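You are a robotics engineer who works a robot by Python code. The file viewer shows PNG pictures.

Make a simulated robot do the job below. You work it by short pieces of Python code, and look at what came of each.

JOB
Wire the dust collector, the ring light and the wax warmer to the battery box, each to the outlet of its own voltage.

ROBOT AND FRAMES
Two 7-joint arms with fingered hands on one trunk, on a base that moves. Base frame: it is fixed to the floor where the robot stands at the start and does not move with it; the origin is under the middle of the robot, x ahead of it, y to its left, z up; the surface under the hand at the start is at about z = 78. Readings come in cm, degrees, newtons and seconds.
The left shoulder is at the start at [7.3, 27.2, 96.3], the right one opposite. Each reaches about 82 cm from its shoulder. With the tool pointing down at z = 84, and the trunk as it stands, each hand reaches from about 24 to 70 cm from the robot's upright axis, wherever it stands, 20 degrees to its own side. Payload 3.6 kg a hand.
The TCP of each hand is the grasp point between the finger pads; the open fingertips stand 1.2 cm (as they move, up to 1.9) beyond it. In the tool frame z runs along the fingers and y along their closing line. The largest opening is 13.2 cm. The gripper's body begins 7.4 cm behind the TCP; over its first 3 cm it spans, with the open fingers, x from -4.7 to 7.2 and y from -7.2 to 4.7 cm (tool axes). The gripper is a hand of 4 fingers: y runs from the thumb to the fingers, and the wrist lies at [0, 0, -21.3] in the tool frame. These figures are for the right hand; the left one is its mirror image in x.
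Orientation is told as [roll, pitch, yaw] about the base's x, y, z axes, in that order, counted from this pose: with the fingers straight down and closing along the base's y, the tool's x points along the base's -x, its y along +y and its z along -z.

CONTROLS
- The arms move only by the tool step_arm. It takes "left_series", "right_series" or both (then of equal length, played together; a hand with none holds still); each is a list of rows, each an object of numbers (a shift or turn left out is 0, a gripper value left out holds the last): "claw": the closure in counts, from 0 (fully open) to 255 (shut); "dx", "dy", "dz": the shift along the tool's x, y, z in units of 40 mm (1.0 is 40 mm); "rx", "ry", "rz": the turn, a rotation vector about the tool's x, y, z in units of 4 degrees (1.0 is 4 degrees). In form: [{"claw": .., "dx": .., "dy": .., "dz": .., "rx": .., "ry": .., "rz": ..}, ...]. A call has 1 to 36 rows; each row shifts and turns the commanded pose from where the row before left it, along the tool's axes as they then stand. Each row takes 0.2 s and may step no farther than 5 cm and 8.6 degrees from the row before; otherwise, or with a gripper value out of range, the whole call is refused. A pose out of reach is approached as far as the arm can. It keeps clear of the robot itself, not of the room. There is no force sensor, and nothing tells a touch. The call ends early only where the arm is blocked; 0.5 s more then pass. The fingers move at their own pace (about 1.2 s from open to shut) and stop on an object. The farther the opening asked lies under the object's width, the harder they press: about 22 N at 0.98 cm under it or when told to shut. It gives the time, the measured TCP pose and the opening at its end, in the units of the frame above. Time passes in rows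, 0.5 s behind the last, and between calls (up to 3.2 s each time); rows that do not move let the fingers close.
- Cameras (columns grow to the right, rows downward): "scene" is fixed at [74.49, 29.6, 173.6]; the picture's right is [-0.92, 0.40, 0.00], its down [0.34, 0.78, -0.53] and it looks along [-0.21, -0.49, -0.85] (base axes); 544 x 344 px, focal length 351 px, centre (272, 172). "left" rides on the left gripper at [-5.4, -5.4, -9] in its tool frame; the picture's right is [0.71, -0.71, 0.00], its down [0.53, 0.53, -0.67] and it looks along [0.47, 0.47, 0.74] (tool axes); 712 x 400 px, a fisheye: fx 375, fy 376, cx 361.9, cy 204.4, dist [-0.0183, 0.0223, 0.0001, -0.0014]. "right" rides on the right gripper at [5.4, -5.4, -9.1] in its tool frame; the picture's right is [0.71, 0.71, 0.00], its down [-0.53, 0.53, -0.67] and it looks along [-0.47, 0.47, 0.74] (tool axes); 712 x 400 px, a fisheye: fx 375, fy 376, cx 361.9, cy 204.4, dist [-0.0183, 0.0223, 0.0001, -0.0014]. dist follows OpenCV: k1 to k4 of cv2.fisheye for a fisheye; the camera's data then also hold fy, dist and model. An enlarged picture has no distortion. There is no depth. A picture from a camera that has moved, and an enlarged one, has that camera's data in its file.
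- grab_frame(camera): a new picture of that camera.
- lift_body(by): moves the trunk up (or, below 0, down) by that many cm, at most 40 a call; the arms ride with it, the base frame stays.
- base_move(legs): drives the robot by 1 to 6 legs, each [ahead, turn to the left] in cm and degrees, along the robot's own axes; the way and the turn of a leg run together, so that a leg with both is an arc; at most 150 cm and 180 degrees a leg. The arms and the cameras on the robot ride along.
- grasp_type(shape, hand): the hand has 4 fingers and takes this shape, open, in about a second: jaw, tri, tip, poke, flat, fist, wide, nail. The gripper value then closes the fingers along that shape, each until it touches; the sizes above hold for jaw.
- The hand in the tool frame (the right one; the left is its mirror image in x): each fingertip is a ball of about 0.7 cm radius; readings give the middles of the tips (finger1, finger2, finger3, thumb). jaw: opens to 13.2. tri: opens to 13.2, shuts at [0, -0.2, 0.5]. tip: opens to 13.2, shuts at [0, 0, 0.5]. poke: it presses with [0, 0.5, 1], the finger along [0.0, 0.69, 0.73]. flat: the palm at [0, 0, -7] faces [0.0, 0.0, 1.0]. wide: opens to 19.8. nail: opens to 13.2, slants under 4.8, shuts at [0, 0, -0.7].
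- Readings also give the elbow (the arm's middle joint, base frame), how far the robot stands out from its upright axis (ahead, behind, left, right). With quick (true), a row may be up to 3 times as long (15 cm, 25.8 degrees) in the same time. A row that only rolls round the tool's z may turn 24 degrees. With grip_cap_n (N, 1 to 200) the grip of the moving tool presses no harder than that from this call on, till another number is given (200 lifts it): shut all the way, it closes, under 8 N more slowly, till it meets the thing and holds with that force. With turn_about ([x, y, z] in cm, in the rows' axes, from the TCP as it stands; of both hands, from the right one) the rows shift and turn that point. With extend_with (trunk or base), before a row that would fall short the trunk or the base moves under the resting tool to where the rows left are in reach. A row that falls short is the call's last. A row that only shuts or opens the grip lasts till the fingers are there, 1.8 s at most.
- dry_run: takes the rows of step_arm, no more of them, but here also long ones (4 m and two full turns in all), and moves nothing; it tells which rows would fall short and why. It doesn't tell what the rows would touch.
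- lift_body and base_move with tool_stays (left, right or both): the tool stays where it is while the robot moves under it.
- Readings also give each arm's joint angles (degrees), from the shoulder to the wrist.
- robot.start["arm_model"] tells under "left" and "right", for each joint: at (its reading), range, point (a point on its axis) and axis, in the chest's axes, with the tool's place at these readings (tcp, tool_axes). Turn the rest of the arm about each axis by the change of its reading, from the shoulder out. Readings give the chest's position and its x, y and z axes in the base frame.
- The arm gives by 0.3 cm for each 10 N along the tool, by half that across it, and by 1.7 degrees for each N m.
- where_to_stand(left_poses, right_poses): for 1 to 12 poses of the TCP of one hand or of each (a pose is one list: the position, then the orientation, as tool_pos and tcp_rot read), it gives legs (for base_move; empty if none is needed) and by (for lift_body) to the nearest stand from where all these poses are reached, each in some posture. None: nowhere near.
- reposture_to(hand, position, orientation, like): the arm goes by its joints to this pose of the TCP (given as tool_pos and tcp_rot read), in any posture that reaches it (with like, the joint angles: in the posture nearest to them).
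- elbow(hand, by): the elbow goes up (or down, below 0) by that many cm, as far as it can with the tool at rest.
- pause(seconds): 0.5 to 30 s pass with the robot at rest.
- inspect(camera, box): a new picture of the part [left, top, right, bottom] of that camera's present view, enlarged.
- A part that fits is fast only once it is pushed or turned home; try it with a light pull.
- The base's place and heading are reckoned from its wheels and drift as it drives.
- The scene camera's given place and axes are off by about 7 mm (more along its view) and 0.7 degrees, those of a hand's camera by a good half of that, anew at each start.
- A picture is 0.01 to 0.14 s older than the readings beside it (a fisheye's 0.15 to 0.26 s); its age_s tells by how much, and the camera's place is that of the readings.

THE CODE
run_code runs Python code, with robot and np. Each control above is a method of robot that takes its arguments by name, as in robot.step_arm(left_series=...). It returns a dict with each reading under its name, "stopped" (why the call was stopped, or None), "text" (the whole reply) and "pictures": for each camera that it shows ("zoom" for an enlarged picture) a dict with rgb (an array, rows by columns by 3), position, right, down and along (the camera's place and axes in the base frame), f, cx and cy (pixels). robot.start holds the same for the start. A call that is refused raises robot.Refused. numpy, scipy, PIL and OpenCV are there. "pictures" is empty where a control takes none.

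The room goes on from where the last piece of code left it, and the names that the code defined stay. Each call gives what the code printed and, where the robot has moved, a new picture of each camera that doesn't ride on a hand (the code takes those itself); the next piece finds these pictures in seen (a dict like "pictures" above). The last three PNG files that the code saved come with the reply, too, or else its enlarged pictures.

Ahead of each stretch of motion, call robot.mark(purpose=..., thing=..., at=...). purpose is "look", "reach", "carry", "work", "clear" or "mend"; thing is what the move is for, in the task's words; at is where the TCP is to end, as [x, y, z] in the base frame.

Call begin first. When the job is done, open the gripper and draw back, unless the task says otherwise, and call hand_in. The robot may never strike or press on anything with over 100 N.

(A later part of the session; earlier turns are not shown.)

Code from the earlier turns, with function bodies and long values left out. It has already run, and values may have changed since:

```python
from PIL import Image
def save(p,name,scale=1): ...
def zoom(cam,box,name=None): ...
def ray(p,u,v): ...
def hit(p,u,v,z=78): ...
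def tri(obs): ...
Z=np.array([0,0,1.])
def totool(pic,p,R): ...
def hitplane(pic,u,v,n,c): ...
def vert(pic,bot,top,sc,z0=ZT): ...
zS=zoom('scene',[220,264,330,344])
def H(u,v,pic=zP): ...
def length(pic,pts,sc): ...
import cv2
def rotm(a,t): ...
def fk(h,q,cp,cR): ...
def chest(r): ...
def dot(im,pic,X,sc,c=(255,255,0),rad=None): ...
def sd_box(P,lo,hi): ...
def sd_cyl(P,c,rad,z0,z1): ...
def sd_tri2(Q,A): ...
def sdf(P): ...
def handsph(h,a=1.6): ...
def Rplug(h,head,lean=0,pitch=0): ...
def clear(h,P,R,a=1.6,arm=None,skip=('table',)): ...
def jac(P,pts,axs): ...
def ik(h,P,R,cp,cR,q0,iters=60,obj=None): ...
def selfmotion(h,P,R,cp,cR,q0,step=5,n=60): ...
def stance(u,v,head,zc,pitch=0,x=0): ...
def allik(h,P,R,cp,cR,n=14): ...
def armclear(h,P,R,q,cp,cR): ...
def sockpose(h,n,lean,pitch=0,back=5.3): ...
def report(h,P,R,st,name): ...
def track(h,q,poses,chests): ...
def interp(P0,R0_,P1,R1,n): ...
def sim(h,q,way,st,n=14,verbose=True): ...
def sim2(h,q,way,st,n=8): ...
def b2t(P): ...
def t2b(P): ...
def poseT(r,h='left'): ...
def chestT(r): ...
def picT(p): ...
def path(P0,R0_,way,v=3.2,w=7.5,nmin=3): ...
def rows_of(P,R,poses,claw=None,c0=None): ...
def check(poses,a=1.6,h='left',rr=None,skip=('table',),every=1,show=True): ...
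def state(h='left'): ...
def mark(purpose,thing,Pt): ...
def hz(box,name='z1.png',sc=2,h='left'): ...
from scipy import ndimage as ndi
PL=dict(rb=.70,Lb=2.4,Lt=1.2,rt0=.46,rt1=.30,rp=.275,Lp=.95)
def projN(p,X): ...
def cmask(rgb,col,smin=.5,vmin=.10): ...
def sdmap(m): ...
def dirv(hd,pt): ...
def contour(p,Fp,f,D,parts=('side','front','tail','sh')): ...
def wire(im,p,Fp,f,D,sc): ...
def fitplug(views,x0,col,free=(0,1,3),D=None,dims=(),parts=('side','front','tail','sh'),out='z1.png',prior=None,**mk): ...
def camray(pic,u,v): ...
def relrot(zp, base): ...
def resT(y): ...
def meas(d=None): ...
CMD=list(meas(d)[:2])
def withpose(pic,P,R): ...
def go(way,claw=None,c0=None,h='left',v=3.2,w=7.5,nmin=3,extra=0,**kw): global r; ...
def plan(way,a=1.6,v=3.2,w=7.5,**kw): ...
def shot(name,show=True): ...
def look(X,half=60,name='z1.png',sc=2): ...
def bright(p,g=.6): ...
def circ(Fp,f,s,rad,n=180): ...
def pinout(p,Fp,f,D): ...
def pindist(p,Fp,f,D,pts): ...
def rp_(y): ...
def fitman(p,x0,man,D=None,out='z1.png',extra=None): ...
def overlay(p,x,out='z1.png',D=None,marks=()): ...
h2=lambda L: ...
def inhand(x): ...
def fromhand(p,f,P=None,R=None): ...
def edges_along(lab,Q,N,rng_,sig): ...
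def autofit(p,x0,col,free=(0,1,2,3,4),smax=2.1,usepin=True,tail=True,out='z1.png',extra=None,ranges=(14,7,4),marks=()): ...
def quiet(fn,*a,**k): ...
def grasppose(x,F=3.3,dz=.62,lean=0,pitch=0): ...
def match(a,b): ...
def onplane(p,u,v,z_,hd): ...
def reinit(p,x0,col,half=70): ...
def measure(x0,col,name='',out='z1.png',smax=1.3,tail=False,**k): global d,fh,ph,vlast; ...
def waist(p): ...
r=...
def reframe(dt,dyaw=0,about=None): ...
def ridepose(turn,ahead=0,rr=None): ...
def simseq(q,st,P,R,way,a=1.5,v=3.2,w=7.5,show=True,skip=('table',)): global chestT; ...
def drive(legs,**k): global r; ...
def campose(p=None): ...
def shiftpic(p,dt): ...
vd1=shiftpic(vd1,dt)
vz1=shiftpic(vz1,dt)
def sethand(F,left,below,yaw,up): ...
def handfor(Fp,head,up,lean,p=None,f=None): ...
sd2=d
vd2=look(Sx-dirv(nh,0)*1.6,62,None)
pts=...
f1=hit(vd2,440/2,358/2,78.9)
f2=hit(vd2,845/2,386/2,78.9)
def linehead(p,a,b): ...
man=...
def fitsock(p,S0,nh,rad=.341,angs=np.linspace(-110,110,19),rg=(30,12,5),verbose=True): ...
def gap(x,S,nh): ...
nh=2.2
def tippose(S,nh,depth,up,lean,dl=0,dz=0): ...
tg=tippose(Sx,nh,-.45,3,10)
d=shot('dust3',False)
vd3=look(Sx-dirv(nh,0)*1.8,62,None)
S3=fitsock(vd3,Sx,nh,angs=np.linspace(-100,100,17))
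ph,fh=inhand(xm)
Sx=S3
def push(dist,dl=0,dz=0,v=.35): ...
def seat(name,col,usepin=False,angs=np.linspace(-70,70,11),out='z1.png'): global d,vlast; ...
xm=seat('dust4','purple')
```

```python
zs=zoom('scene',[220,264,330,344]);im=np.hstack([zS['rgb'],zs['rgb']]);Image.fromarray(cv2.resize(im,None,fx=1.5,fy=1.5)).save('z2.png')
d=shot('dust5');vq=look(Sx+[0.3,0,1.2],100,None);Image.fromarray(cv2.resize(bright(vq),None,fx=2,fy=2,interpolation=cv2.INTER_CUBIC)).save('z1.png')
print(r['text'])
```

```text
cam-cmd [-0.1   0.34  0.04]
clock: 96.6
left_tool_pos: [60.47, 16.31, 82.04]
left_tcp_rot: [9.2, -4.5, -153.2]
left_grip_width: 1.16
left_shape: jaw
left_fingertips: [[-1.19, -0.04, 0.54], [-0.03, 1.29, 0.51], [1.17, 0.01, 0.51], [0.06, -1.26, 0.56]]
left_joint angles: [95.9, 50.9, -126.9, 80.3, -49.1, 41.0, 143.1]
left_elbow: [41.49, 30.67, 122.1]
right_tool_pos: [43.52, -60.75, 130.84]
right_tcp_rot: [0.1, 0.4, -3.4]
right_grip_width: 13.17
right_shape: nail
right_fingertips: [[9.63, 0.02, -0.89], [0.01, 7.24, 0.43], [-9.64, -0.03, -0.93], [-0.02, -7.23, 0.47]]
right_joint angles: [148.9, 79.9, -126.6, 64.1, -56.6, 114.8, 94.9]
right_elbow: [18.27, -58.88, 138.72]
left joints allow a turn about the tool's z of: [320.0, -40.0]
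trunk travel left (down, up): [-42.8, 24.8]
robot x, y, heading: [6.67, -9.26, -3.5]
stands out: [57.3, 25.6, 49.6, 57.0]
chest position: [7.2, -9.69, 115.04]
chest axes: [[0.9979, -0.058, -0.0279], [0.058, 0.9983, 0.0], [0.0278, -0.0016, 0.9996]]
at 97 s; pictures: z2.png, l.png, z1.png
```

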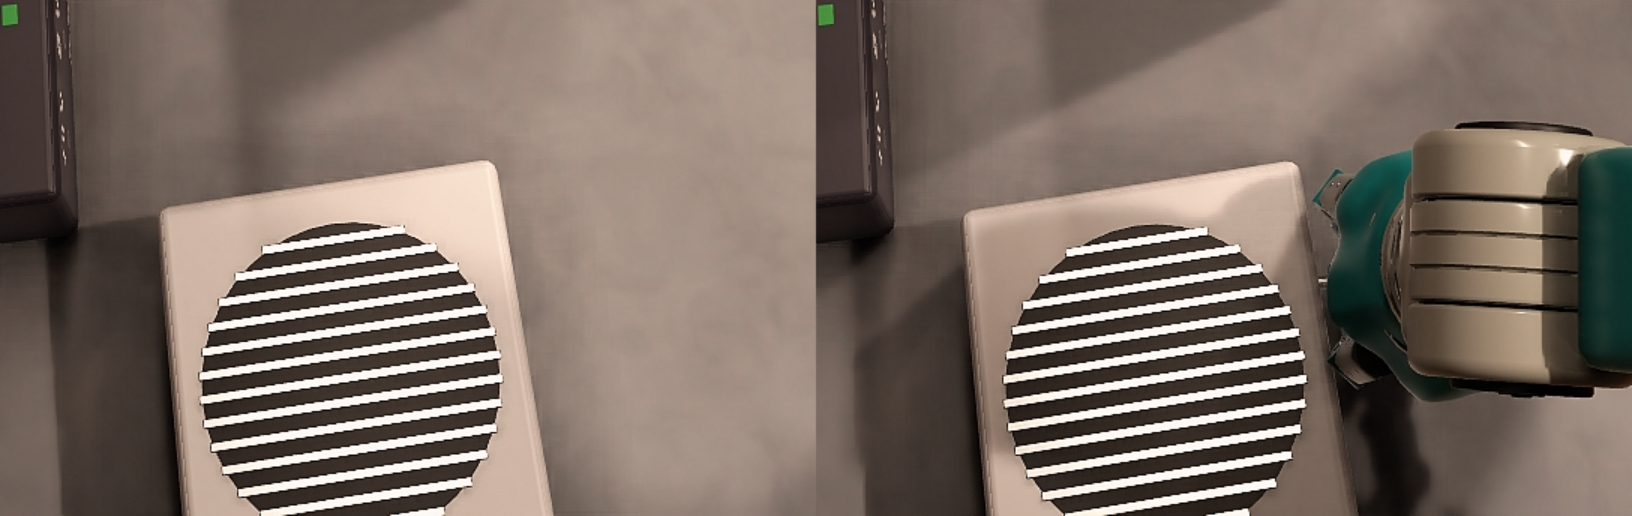

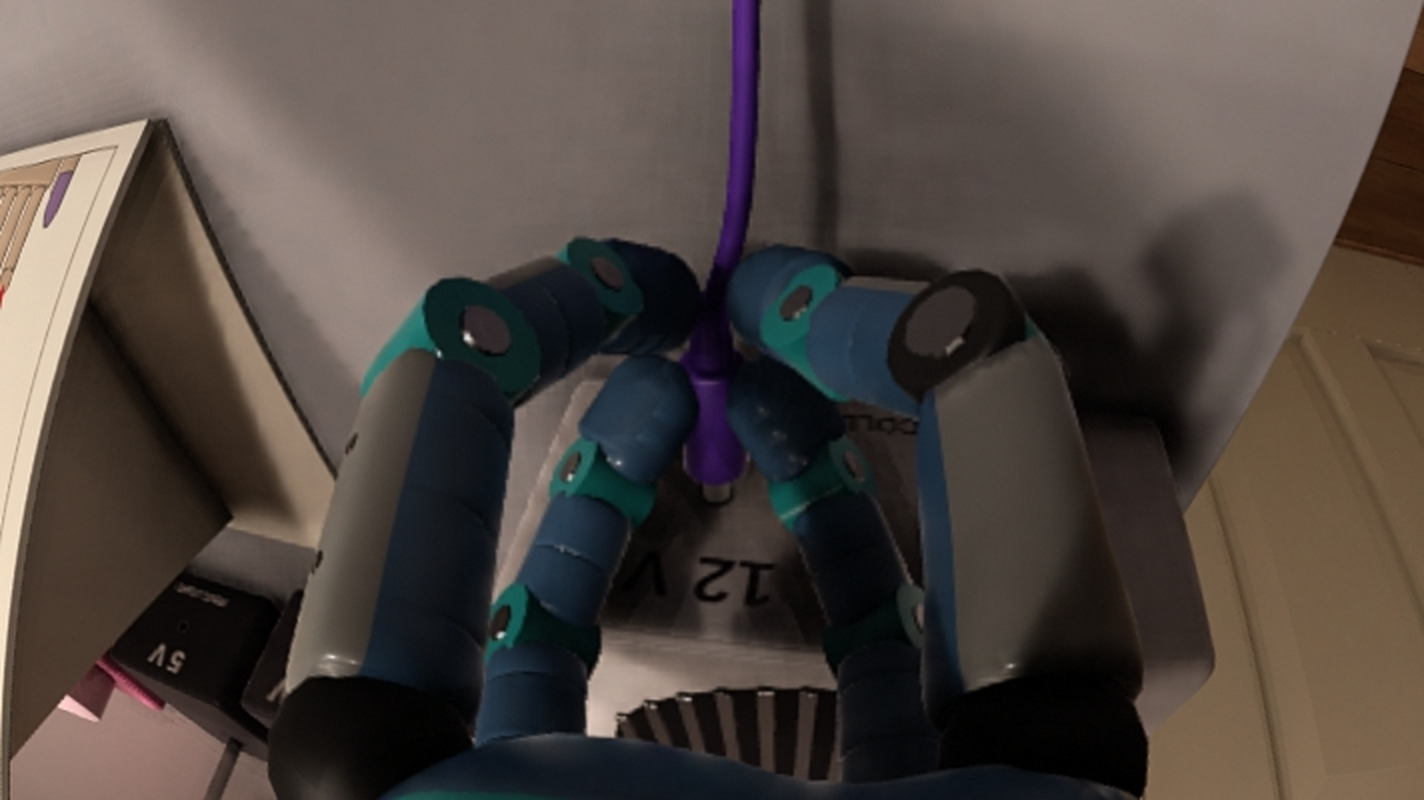

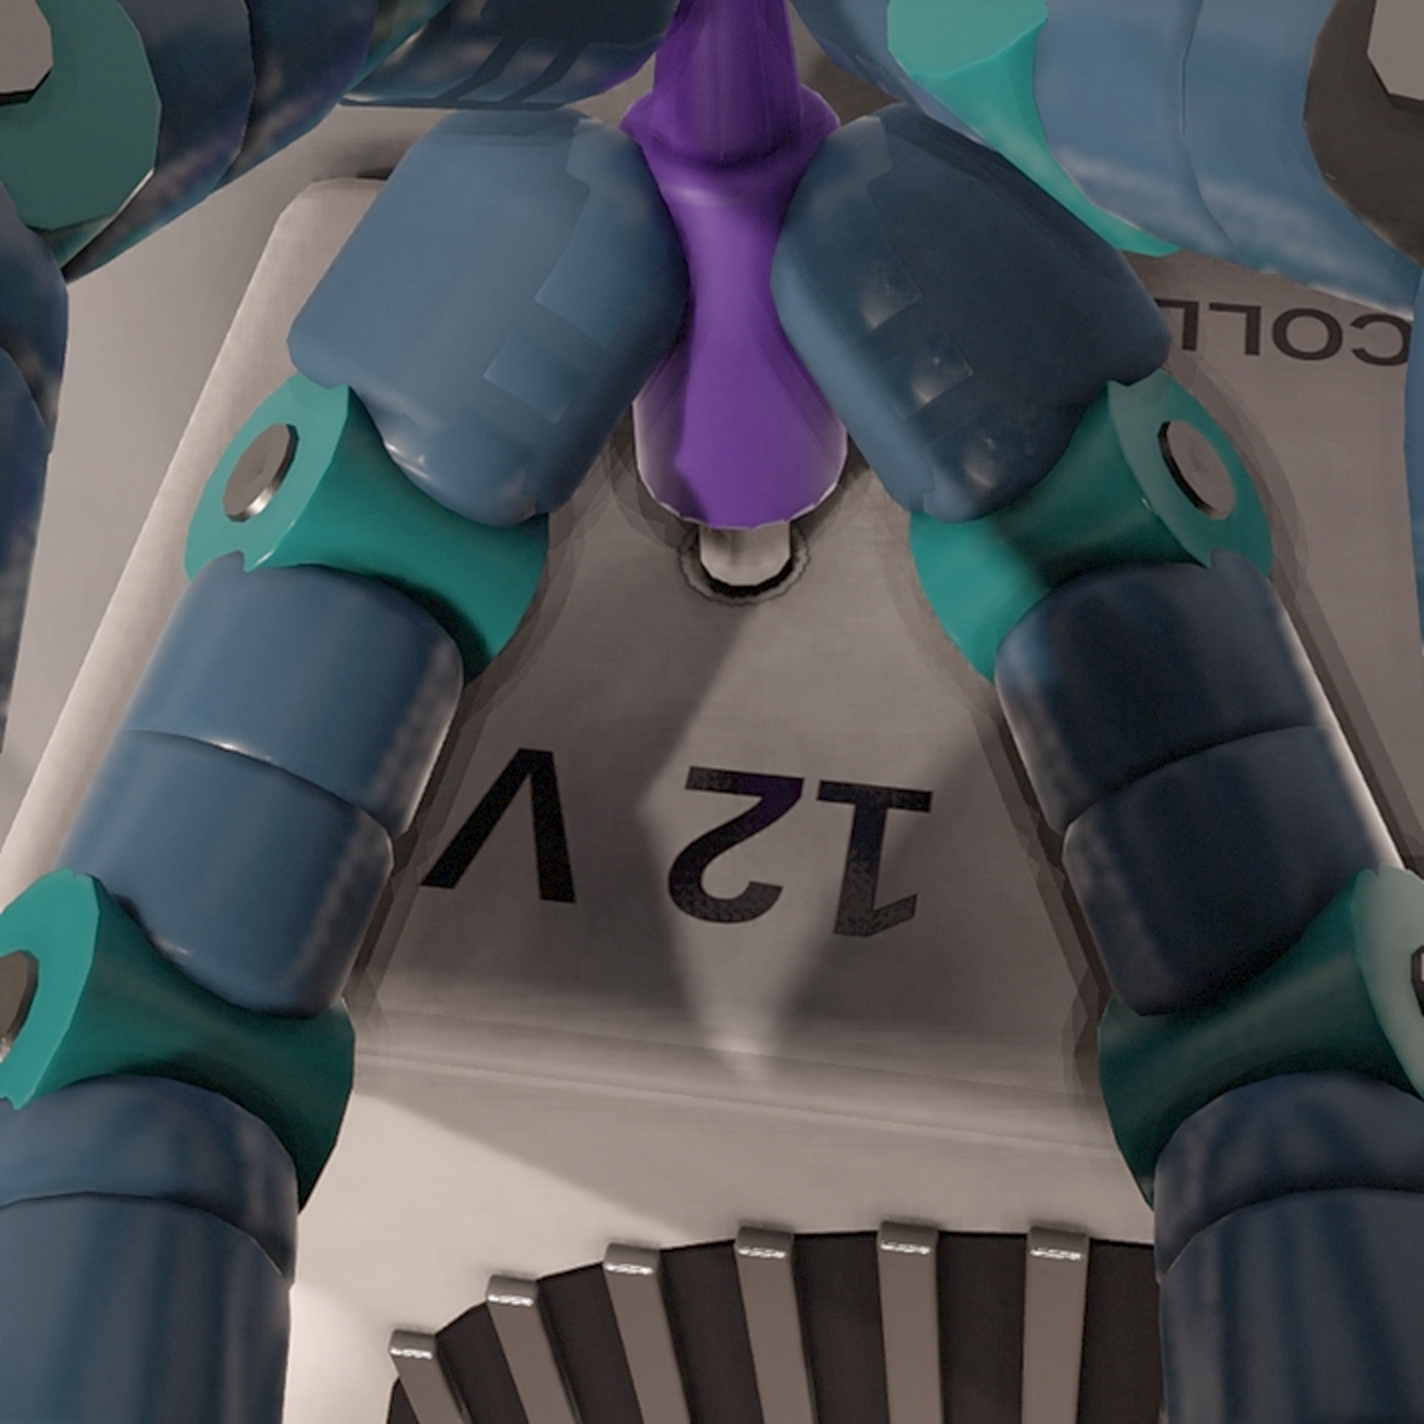

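```python
n=dirv(nh,0)
# label heights from the earlier view on the known plane
ref=[hitplane(vd2,u/2,v/2,n,Sx@n) for u,v in((290,1272),(342,1277),(752,1322),(926,1343),(553,1301))];print(np.round(ref,2))
now=[hit(vq,u/2,v/2,X[2]) for (u,v),X in zip(((518,747),(554,751),(820,779),(934,791),(688,765)),ref)];print(np.round(np.array(now)-ref,2))
sh_=np.mean(np.array(now)-ref,0);S4=fitsock(vlast,Sx+sh_,nh,angs=np.linspace(-80,80,13))
man=dict(body=h2([(530,850),(533,905),(545,985),(575,1022),(625,1055),(680,1068),(740,1070),(795,1057),(850,1028),(888,985),(901,930),(900,890)]),pin=h2([(645,1085),(647,1110),(800,1080),(801,1108)]),circles=[(-2.35,.41,h2([(590,405),(640,425),(682,432),(730,425),(780,405)]))])
x0=fromhand(ph,fh);rv=ray(vlast,356,400)
xm=fitman(vlast,x0,man,extra=lambda y:[((y[:3]-x0[:3])@rv)*15],out=None);inhand(xm);gap(xm,S4,nh);overlay(vlast,xm,marks=[circ(S4,n,0,.341)])
print('top edge z',[hitplane(vq,u/2,v/2,n,S4@n+.15)[2].round(2) for u,v in((400,1062),(1080,1140),(400,1020),(1080,1100))])
P,R=CMD
for nm,ax in(('right f2',np.array([0,1,0])),('left f3',np.array([1,0,0]))):
    for lab,rr_,zz_ in(('hub3',2.5,-.97),('mid',3.15,-2.1),('hub2',3.8,-3.25)):
        X=P+R@(ax*rr_+[0,0,zz_]);print(nm,lab,'to face %.2f z %.2f'%((S4-X)@n,X[2]))
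```

```text
[[56.27 31.9  83.65]
 [56.26 32.1  83.64]
 [56.2  33.64 83.64]
 [56.18 34.29 83.65]
 [56.23 32.9  83.65]]
[[ 0.77 -0.05  0.  ]
 [ 0.78 -0.04  0.  ]
 [ 0.77 -0.03  0.  ]
 [ 0.75 -0.03  0.  ]
 [ 0.77 -0.05  0.  ]]
socket [57.   32.91 82.1 ] score 0.87
fit [55.94 32.94 82.23  2.05  9.14] rms 0.96 sd [0.04 0.01 0.03 0.25 0.52]
in hand: F 2.90 left 0.06 below TCP 0.86  yaw 1.4 nose-up 6.0
pin tip: depth -0.18 left 0.07 up 0.28 | yaw -0.2 nose-up 9.1
top edge z [np.float64(85.56), np.float64(85.51), np.float64(85.33), np.float64(85.29)]
right f2 hub3 to face 2.38 z 84.28
right f2 mid to face 2.01 z 85.49
right f2 hub2 to face 1.63 z 86.73
left f3 hub3 to face 2.19 z 83.68
left f3 mid to face 1.77 z 84.74
left f3 hub2 to face 1.34 z 85.82
at 97 s; pictures: z1.png
```

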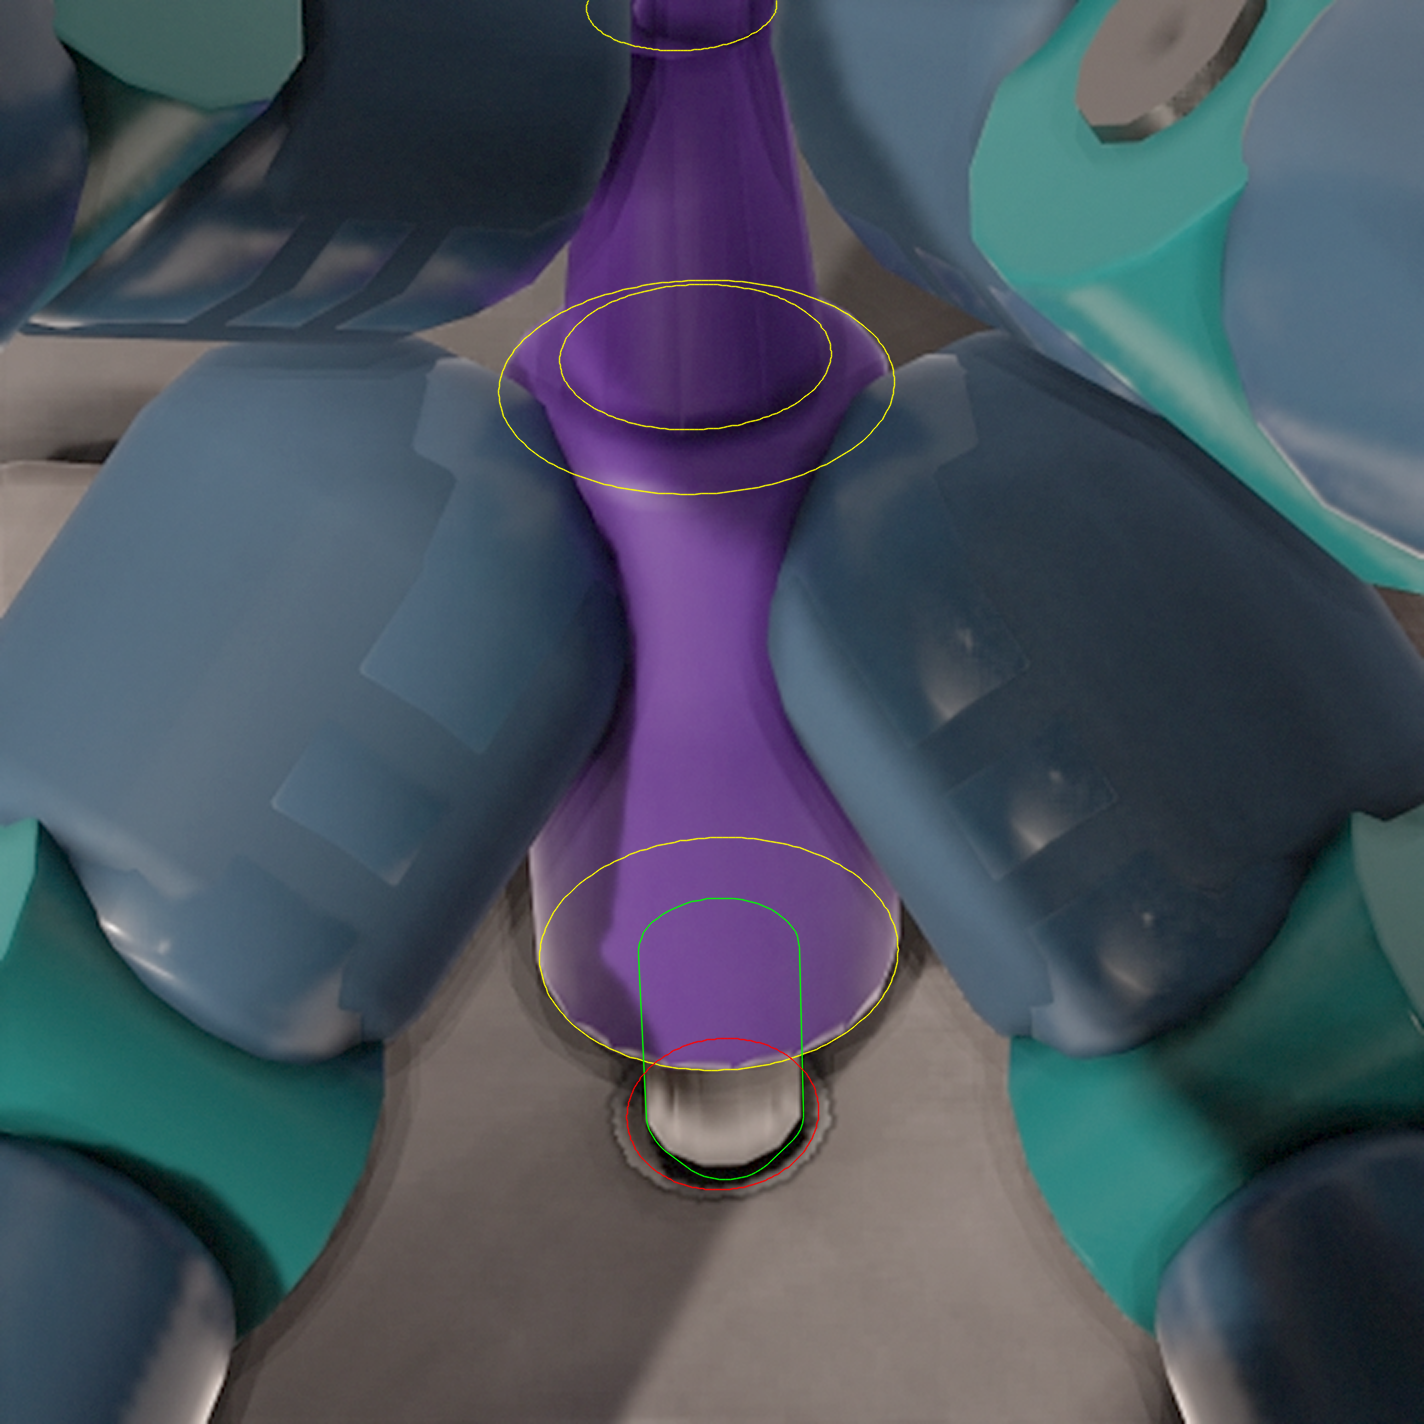

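```python
Sx=S4
def labelshift(p):
    """how far the face has moved relative to the hand, from the socket ring on its known height"""
    return fitsock(p,Sx,nh,angs=np.linspace(-70,70,11))
go([(CMD[0]-n*.25+Z*.42,CMD[1])],v=.3)
d=shot('dust6',False);va=look(Sx-n*1.3,62,None)
push(.55,v=.2)
d=shot('dust7',False);vb=look(Sx-n*1.3,62,None);print(r['left_fingertips'])
Image.fromarray(np.hstack([bright(va),bright(vb)])).resize((1994,997),Image.LANCZOS).save('z1.png')
zs2=zoom('scene',[220,264,330,344]);im=np.hstack([zs['rgb'],zs2['rgb']]);Image.fromarray(cv2.resize(im,None,fx=1.5,fy=1.5)).save('z2.png')
```

```text
t 97.6 stopped None P [52.92 33.3  83.04] head -0.6 nose-up 3.2 up [-0.054  0.168  0.984] w 1.16 q [96.3, 51.2, -127.0, 80.8, -49.2, 41.2, 143.2] elbow [ 29.9  41.2 123.2]
  cmd [52.74 33.04 83.34] read-cmd [[0.18, 0.26, -0.3], [0.0, 0.25, -0.07]] rot [ 0.15  0.21 -0.13]
  cam-cmd [ 0.11  0.23 -0.12]
t 98.9 stopped None P [53.3  33.27 83.32] head -0.4 nose-up 3.4 up [-0.058  0.166  0.984] w 1.16 q [96.1, 50.6, -126.5, 79.4, -48.8, 42.0, 142.8] elbow [ 30.1  41.1 123.1]
  cmd [53.29 33.06 83.34] read-cmd [[0.01, 0.21, -0.02], [-0.04, 0.22, 0.06]] rot [ 0.23  0.06 -0.01]
  cam-cmd [-0.03  0.13  0.02]
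[[-1.19, -0.04, 0.54], [-0.03, 1.29, 0.51], [1.28, -0.02, 0.57], [0.06, -1.26, 0.56]]
at 99 s; pictures: scene, z1.png, z2.png
```

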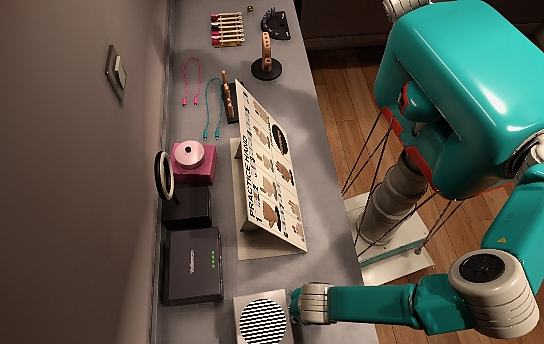

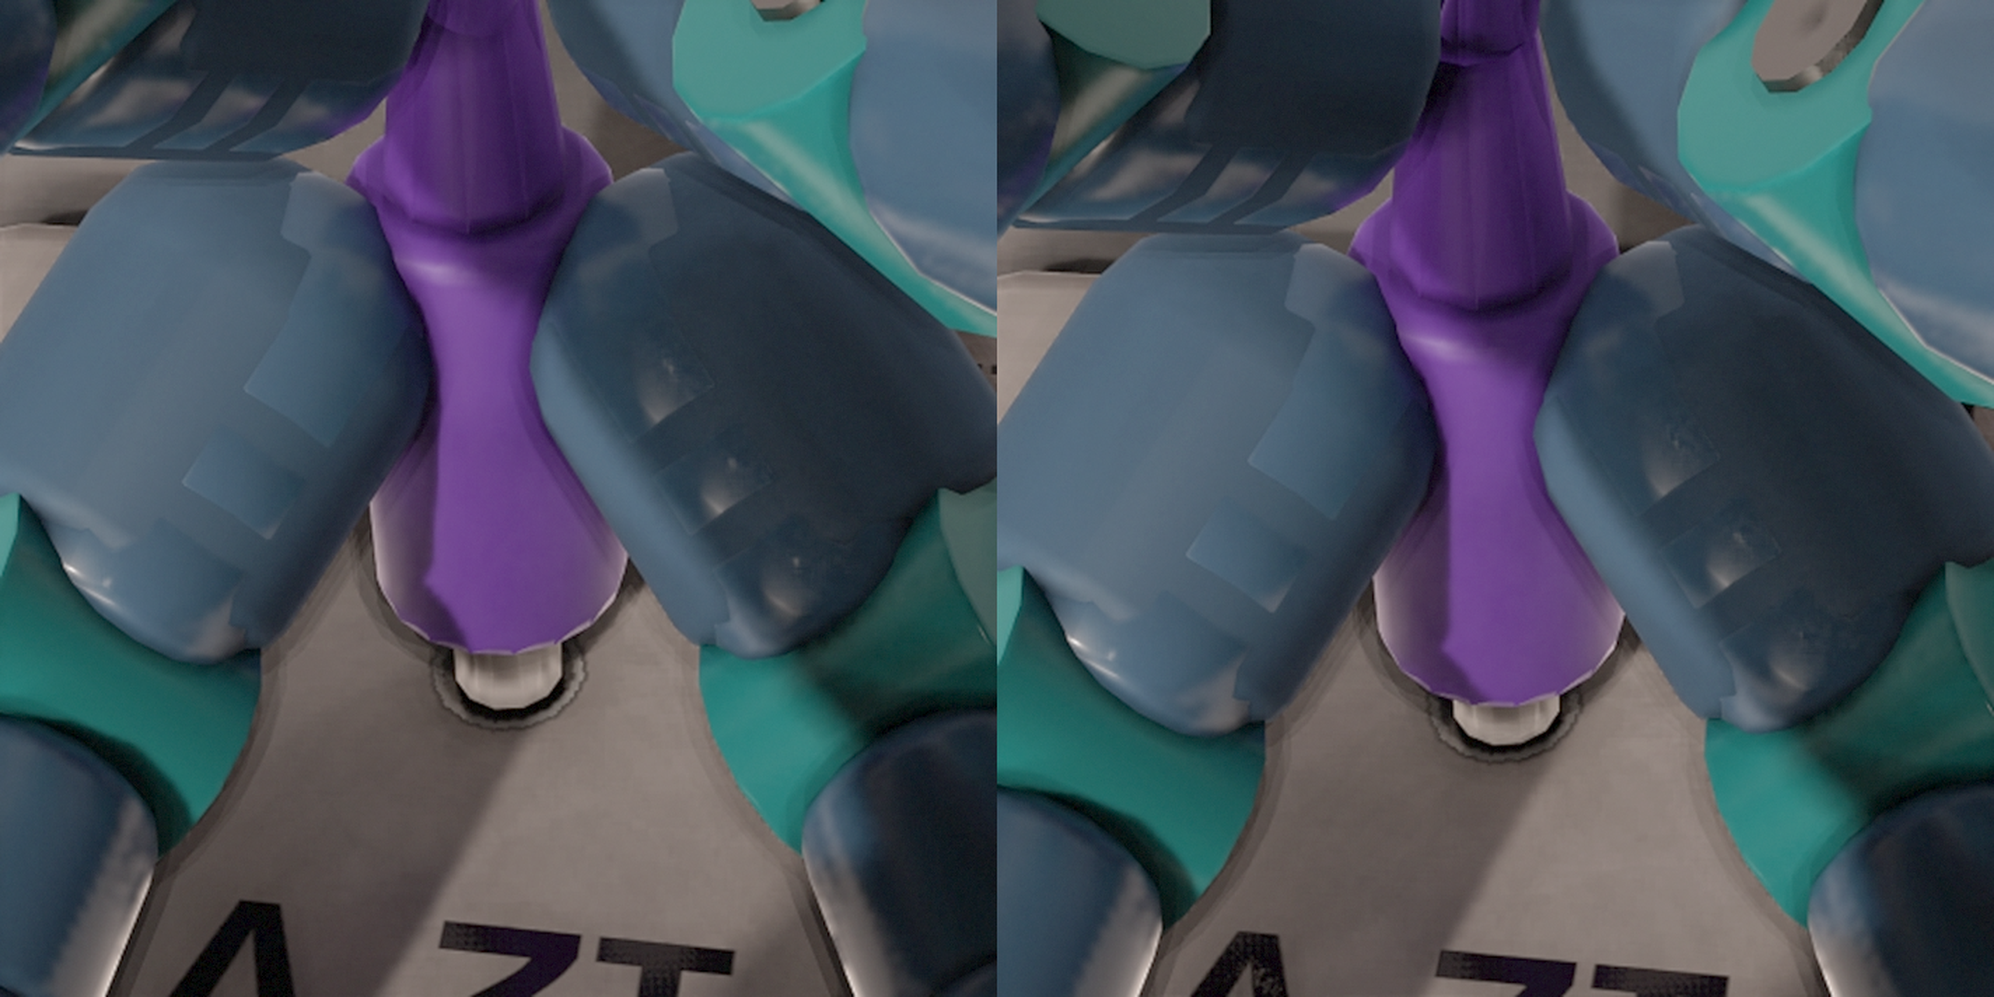

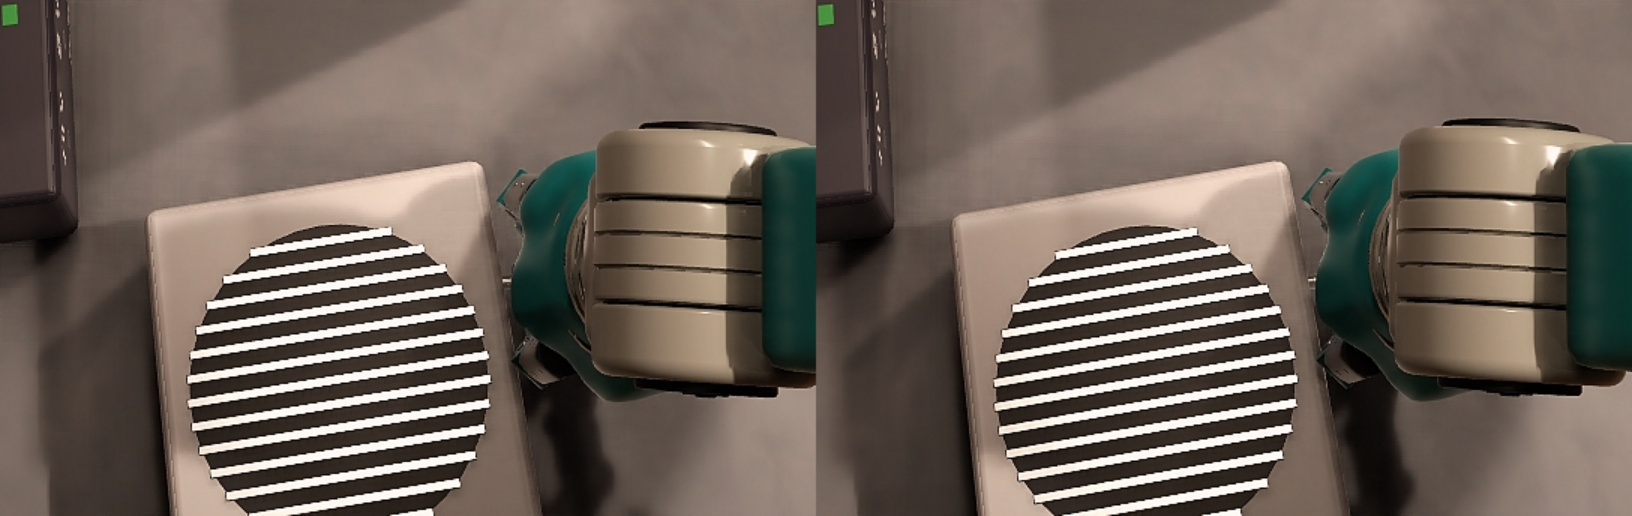

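```python
import inspect as _ins
ps=robot.grab_frame(camera='scene')['pictures']['scene']; save(ps,'s.png',2)
pl=robot.grab_frame(camera='left')['pictures']['left']; save(pl,'l.png',2)
pr=robot.grab_frame(camera='right')['pictures']['right']; save(pr,'r.png',2)
```

```text
at 99 s; pictures: s.png, l.png, r.png
```

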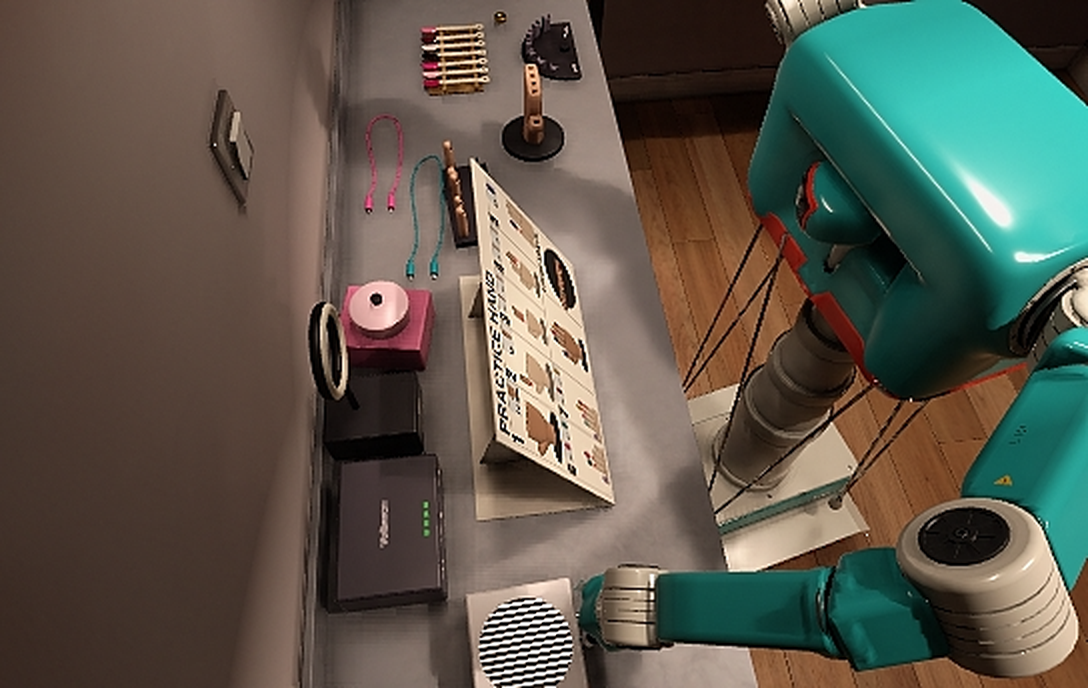

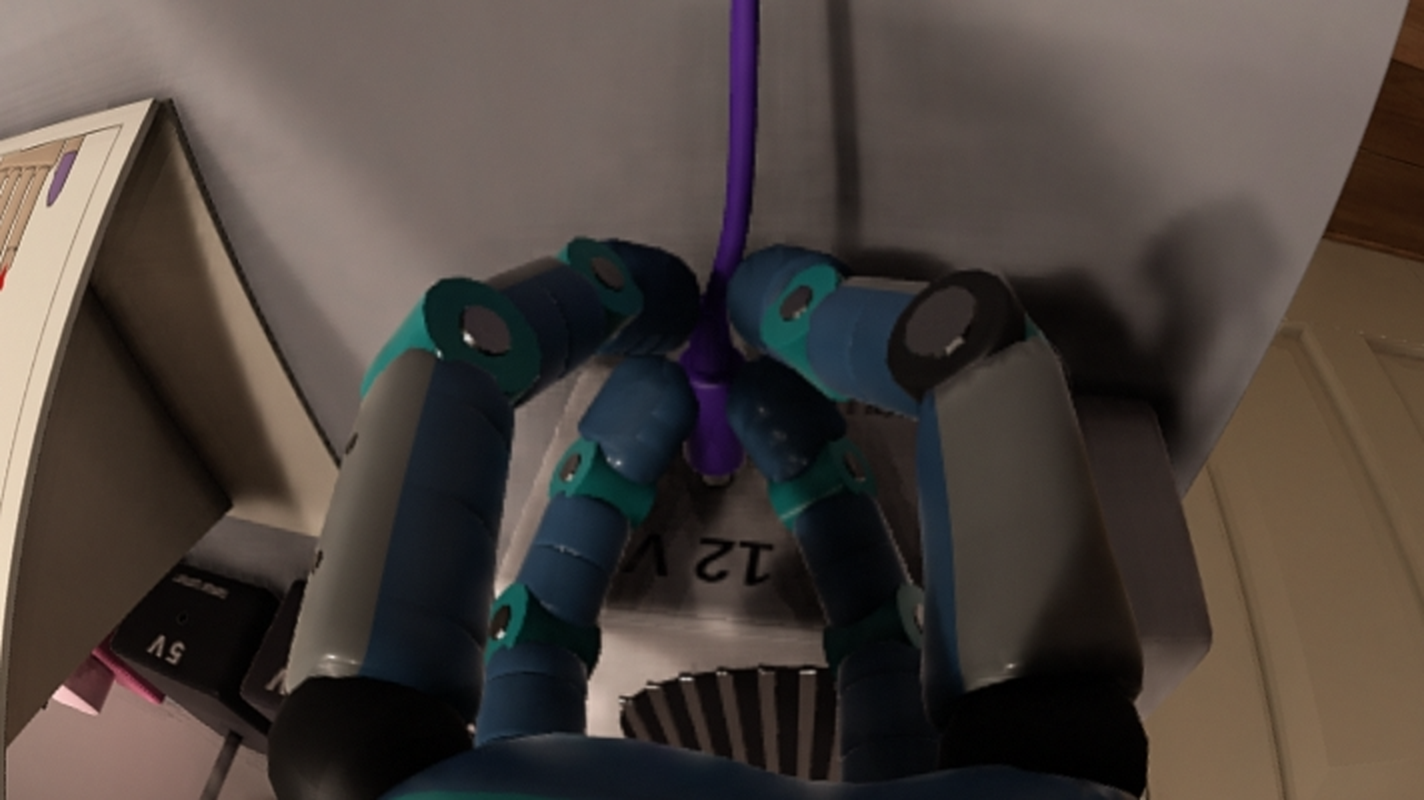

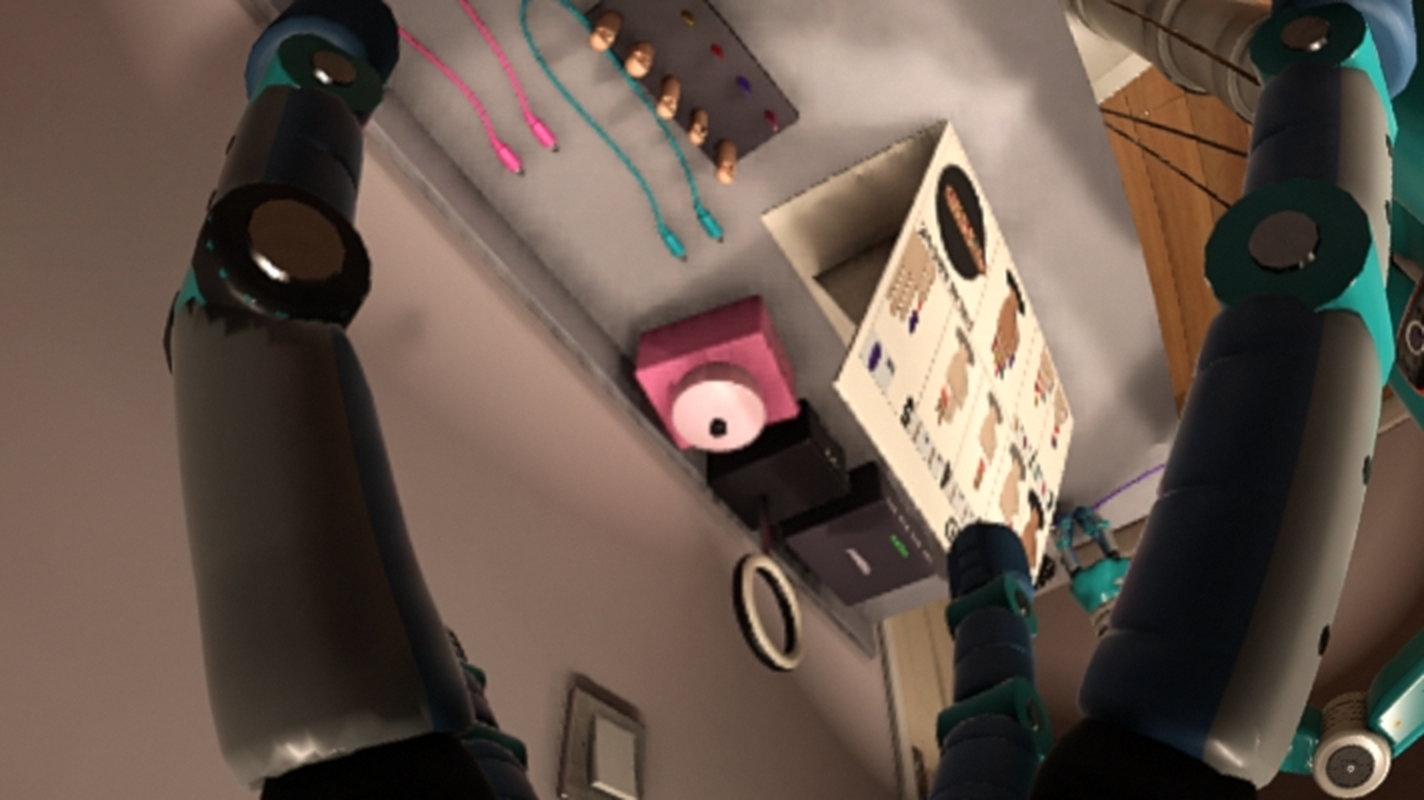

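```python
z1=zoom('left',[328,205,388,265]); 
print(type(z1), z1.keys() if isinstance(z1,dict) else None)
from PIL import Image
im=z1['rgb'].astype(float)
im2=np.clip((im/255)**0.55*255*1.2,0,255).astype(np.uint8)
Image.fromarray(im2).resize((im2.shape[1]*2,im2.shape[0]*2),Image.LANCZOS).save('z1.png')
print(im.shape)
z2=zoom('right',[500,230,600,300])
im=z2['rgb'].astype(float)
im2=np.clip((im/255)**0.55*255*1.2,0,255).astype(np.uint8)
Image.fromarray(im2).resize((im2.shape[1]*2,im2.shape[0]*2),Image.LANCZOS).save('z2.png')
```

```text
<class 'dict'> dict_keys(['position', 'right', 'down', 'along', 'f', 'cx', 'cy', 'age_s', 'rgb'])
(712, 712, 3)
at 99 s; pictures: z1.png, z2.png
```

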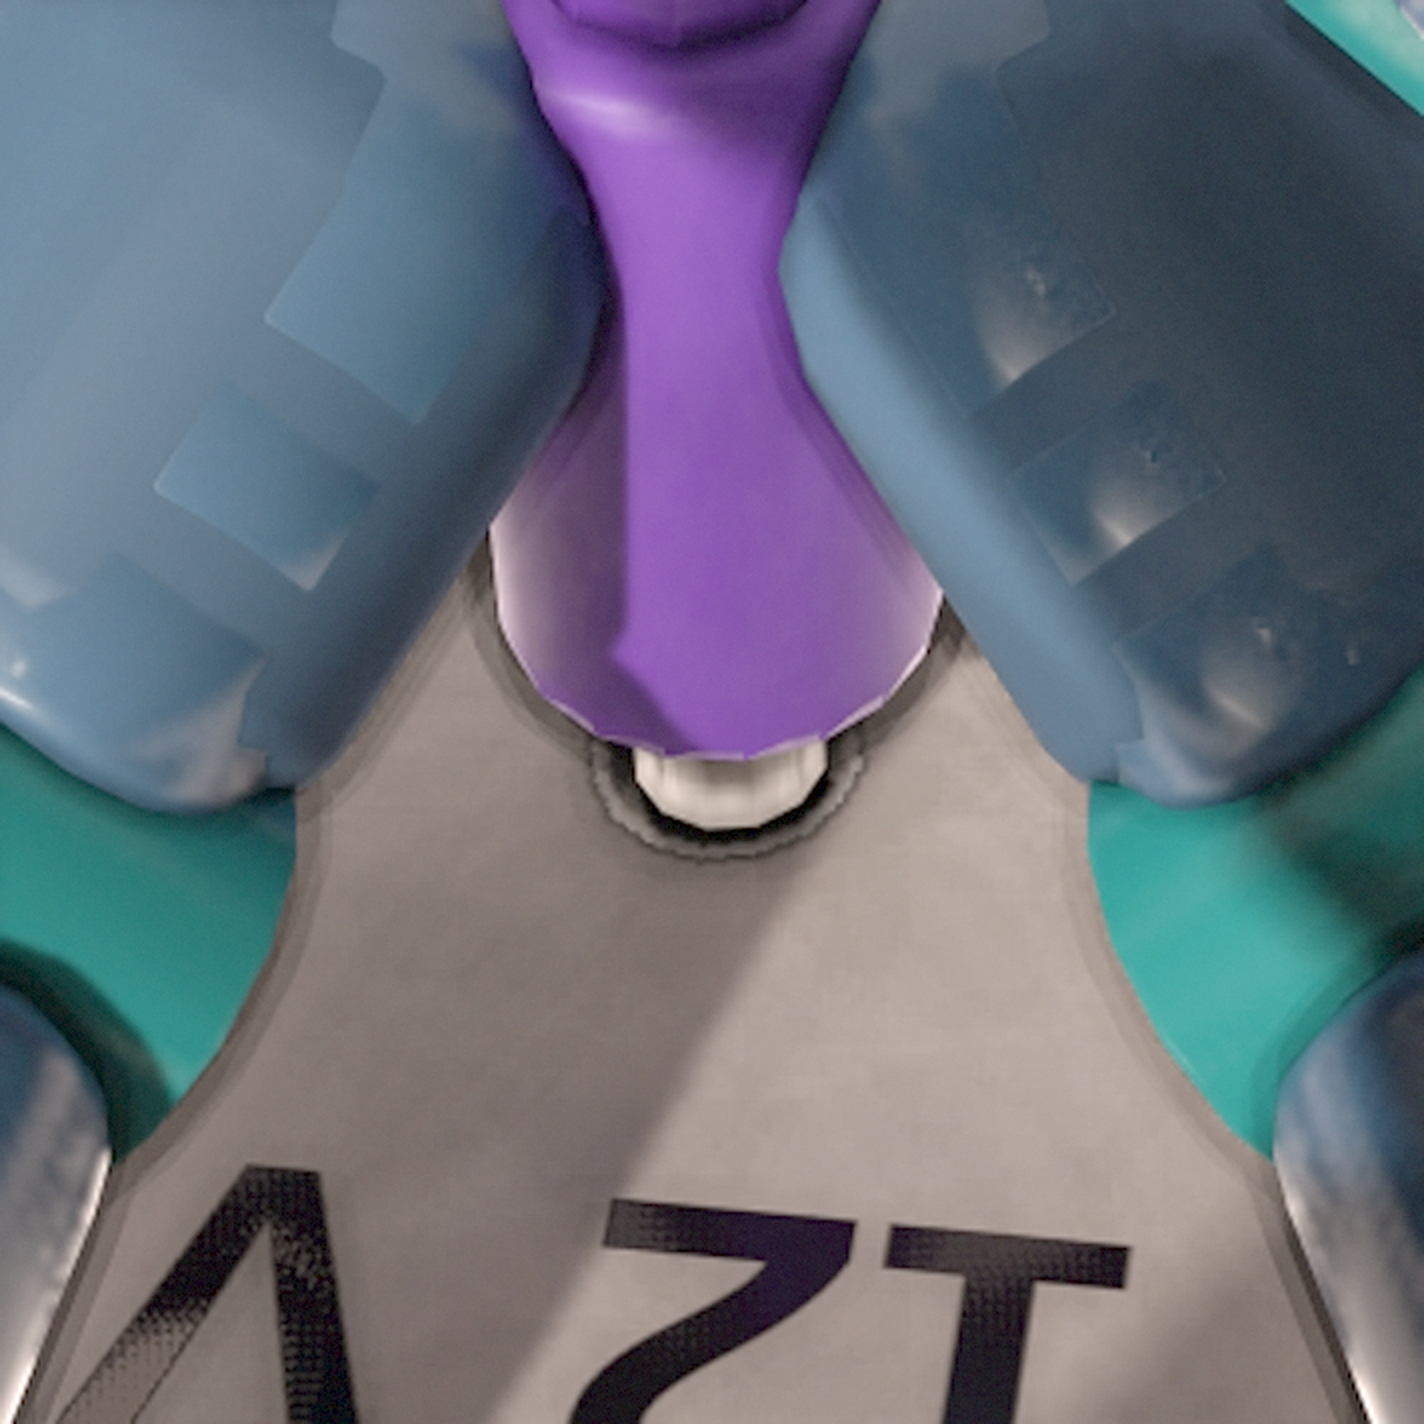

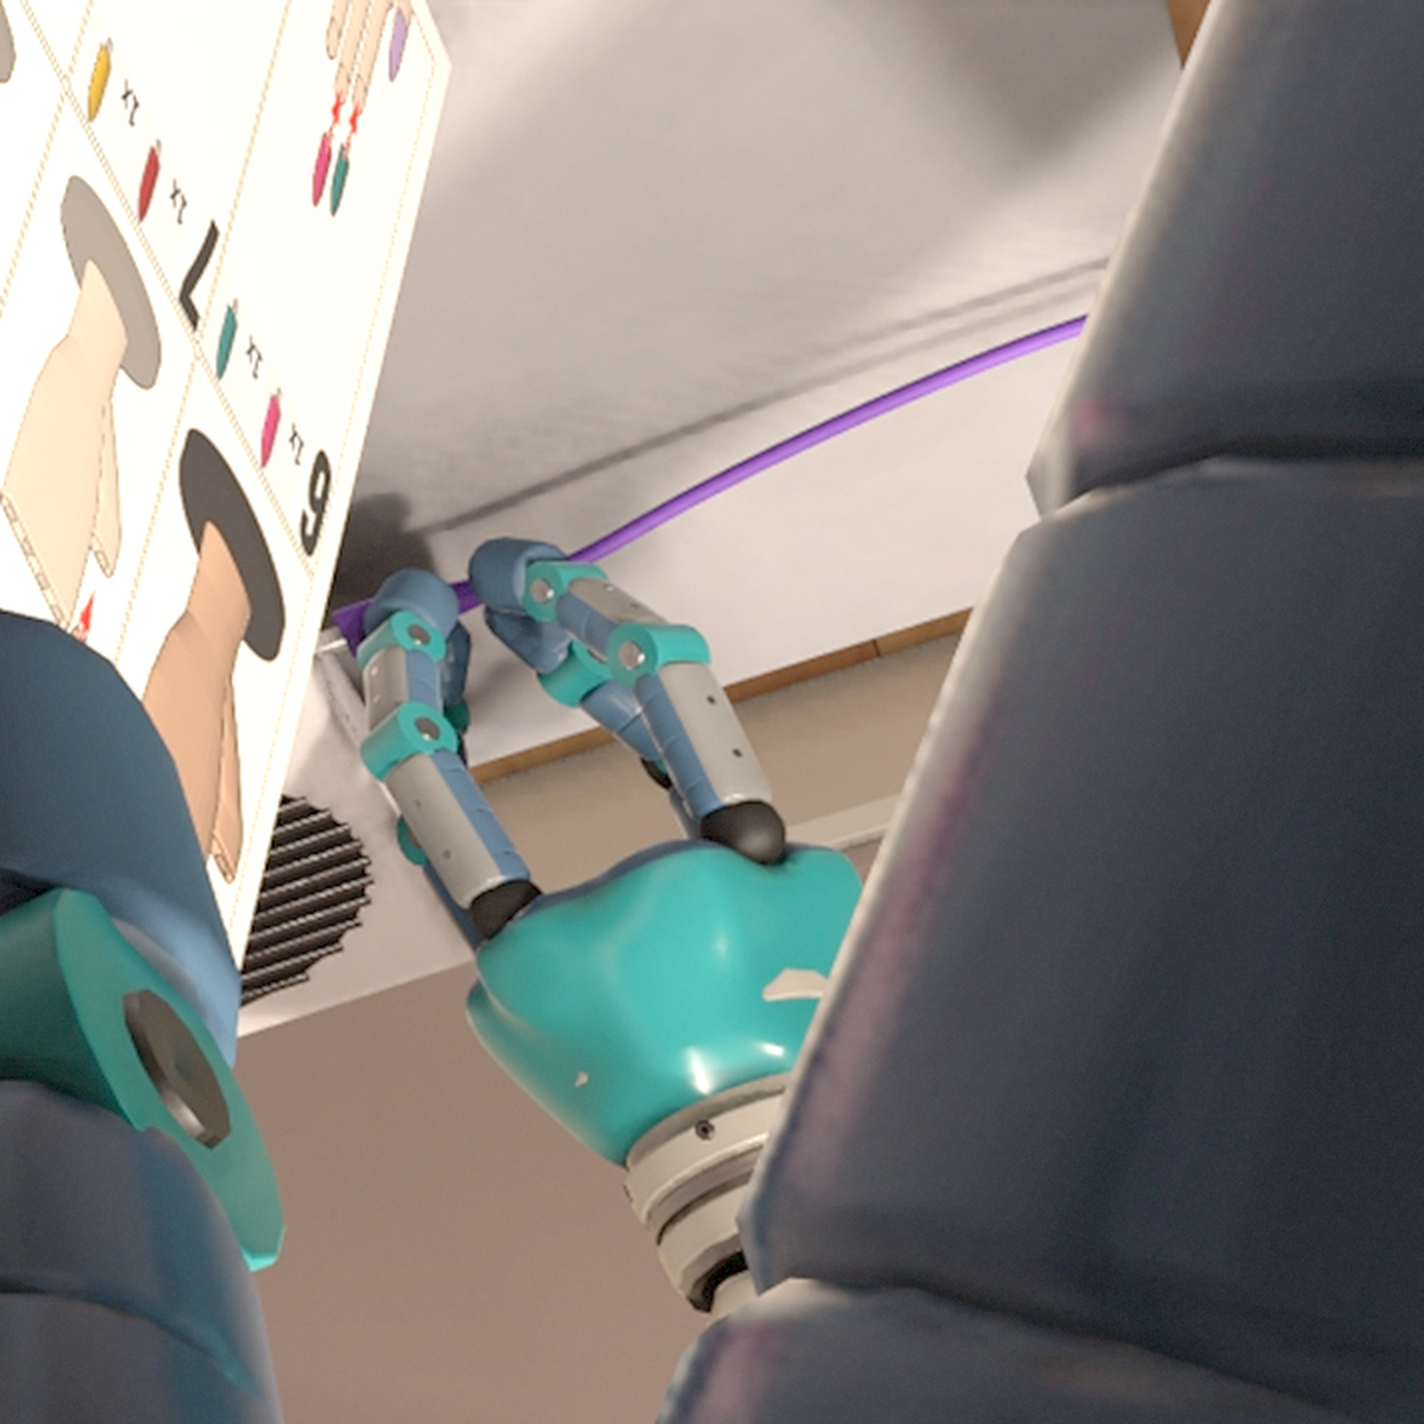

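```python
def zb(cam,box,name,g=0.6,k=1.1,sc=2):
    z=zoom(cam,box)
    im=z['rgb'].astype(float)
    im2=np.clip((im/255)**g*255*k,0,255).astype(np.uint8)
    Image.fromarray(im2).resize((int(im2.shape[1]*sc),int(im2.shape[0]*sc)),Image.LANCZOS).save(name)
    return z
z2=zb('right',[515,245,555,285],'z2.png',g=0.8,k=1.0)
print(z2['f'],z2['position'])
```

```text
2656.1 [ 37.89 -65.87 139.92]
at 99 s; pictures: z2.png
```

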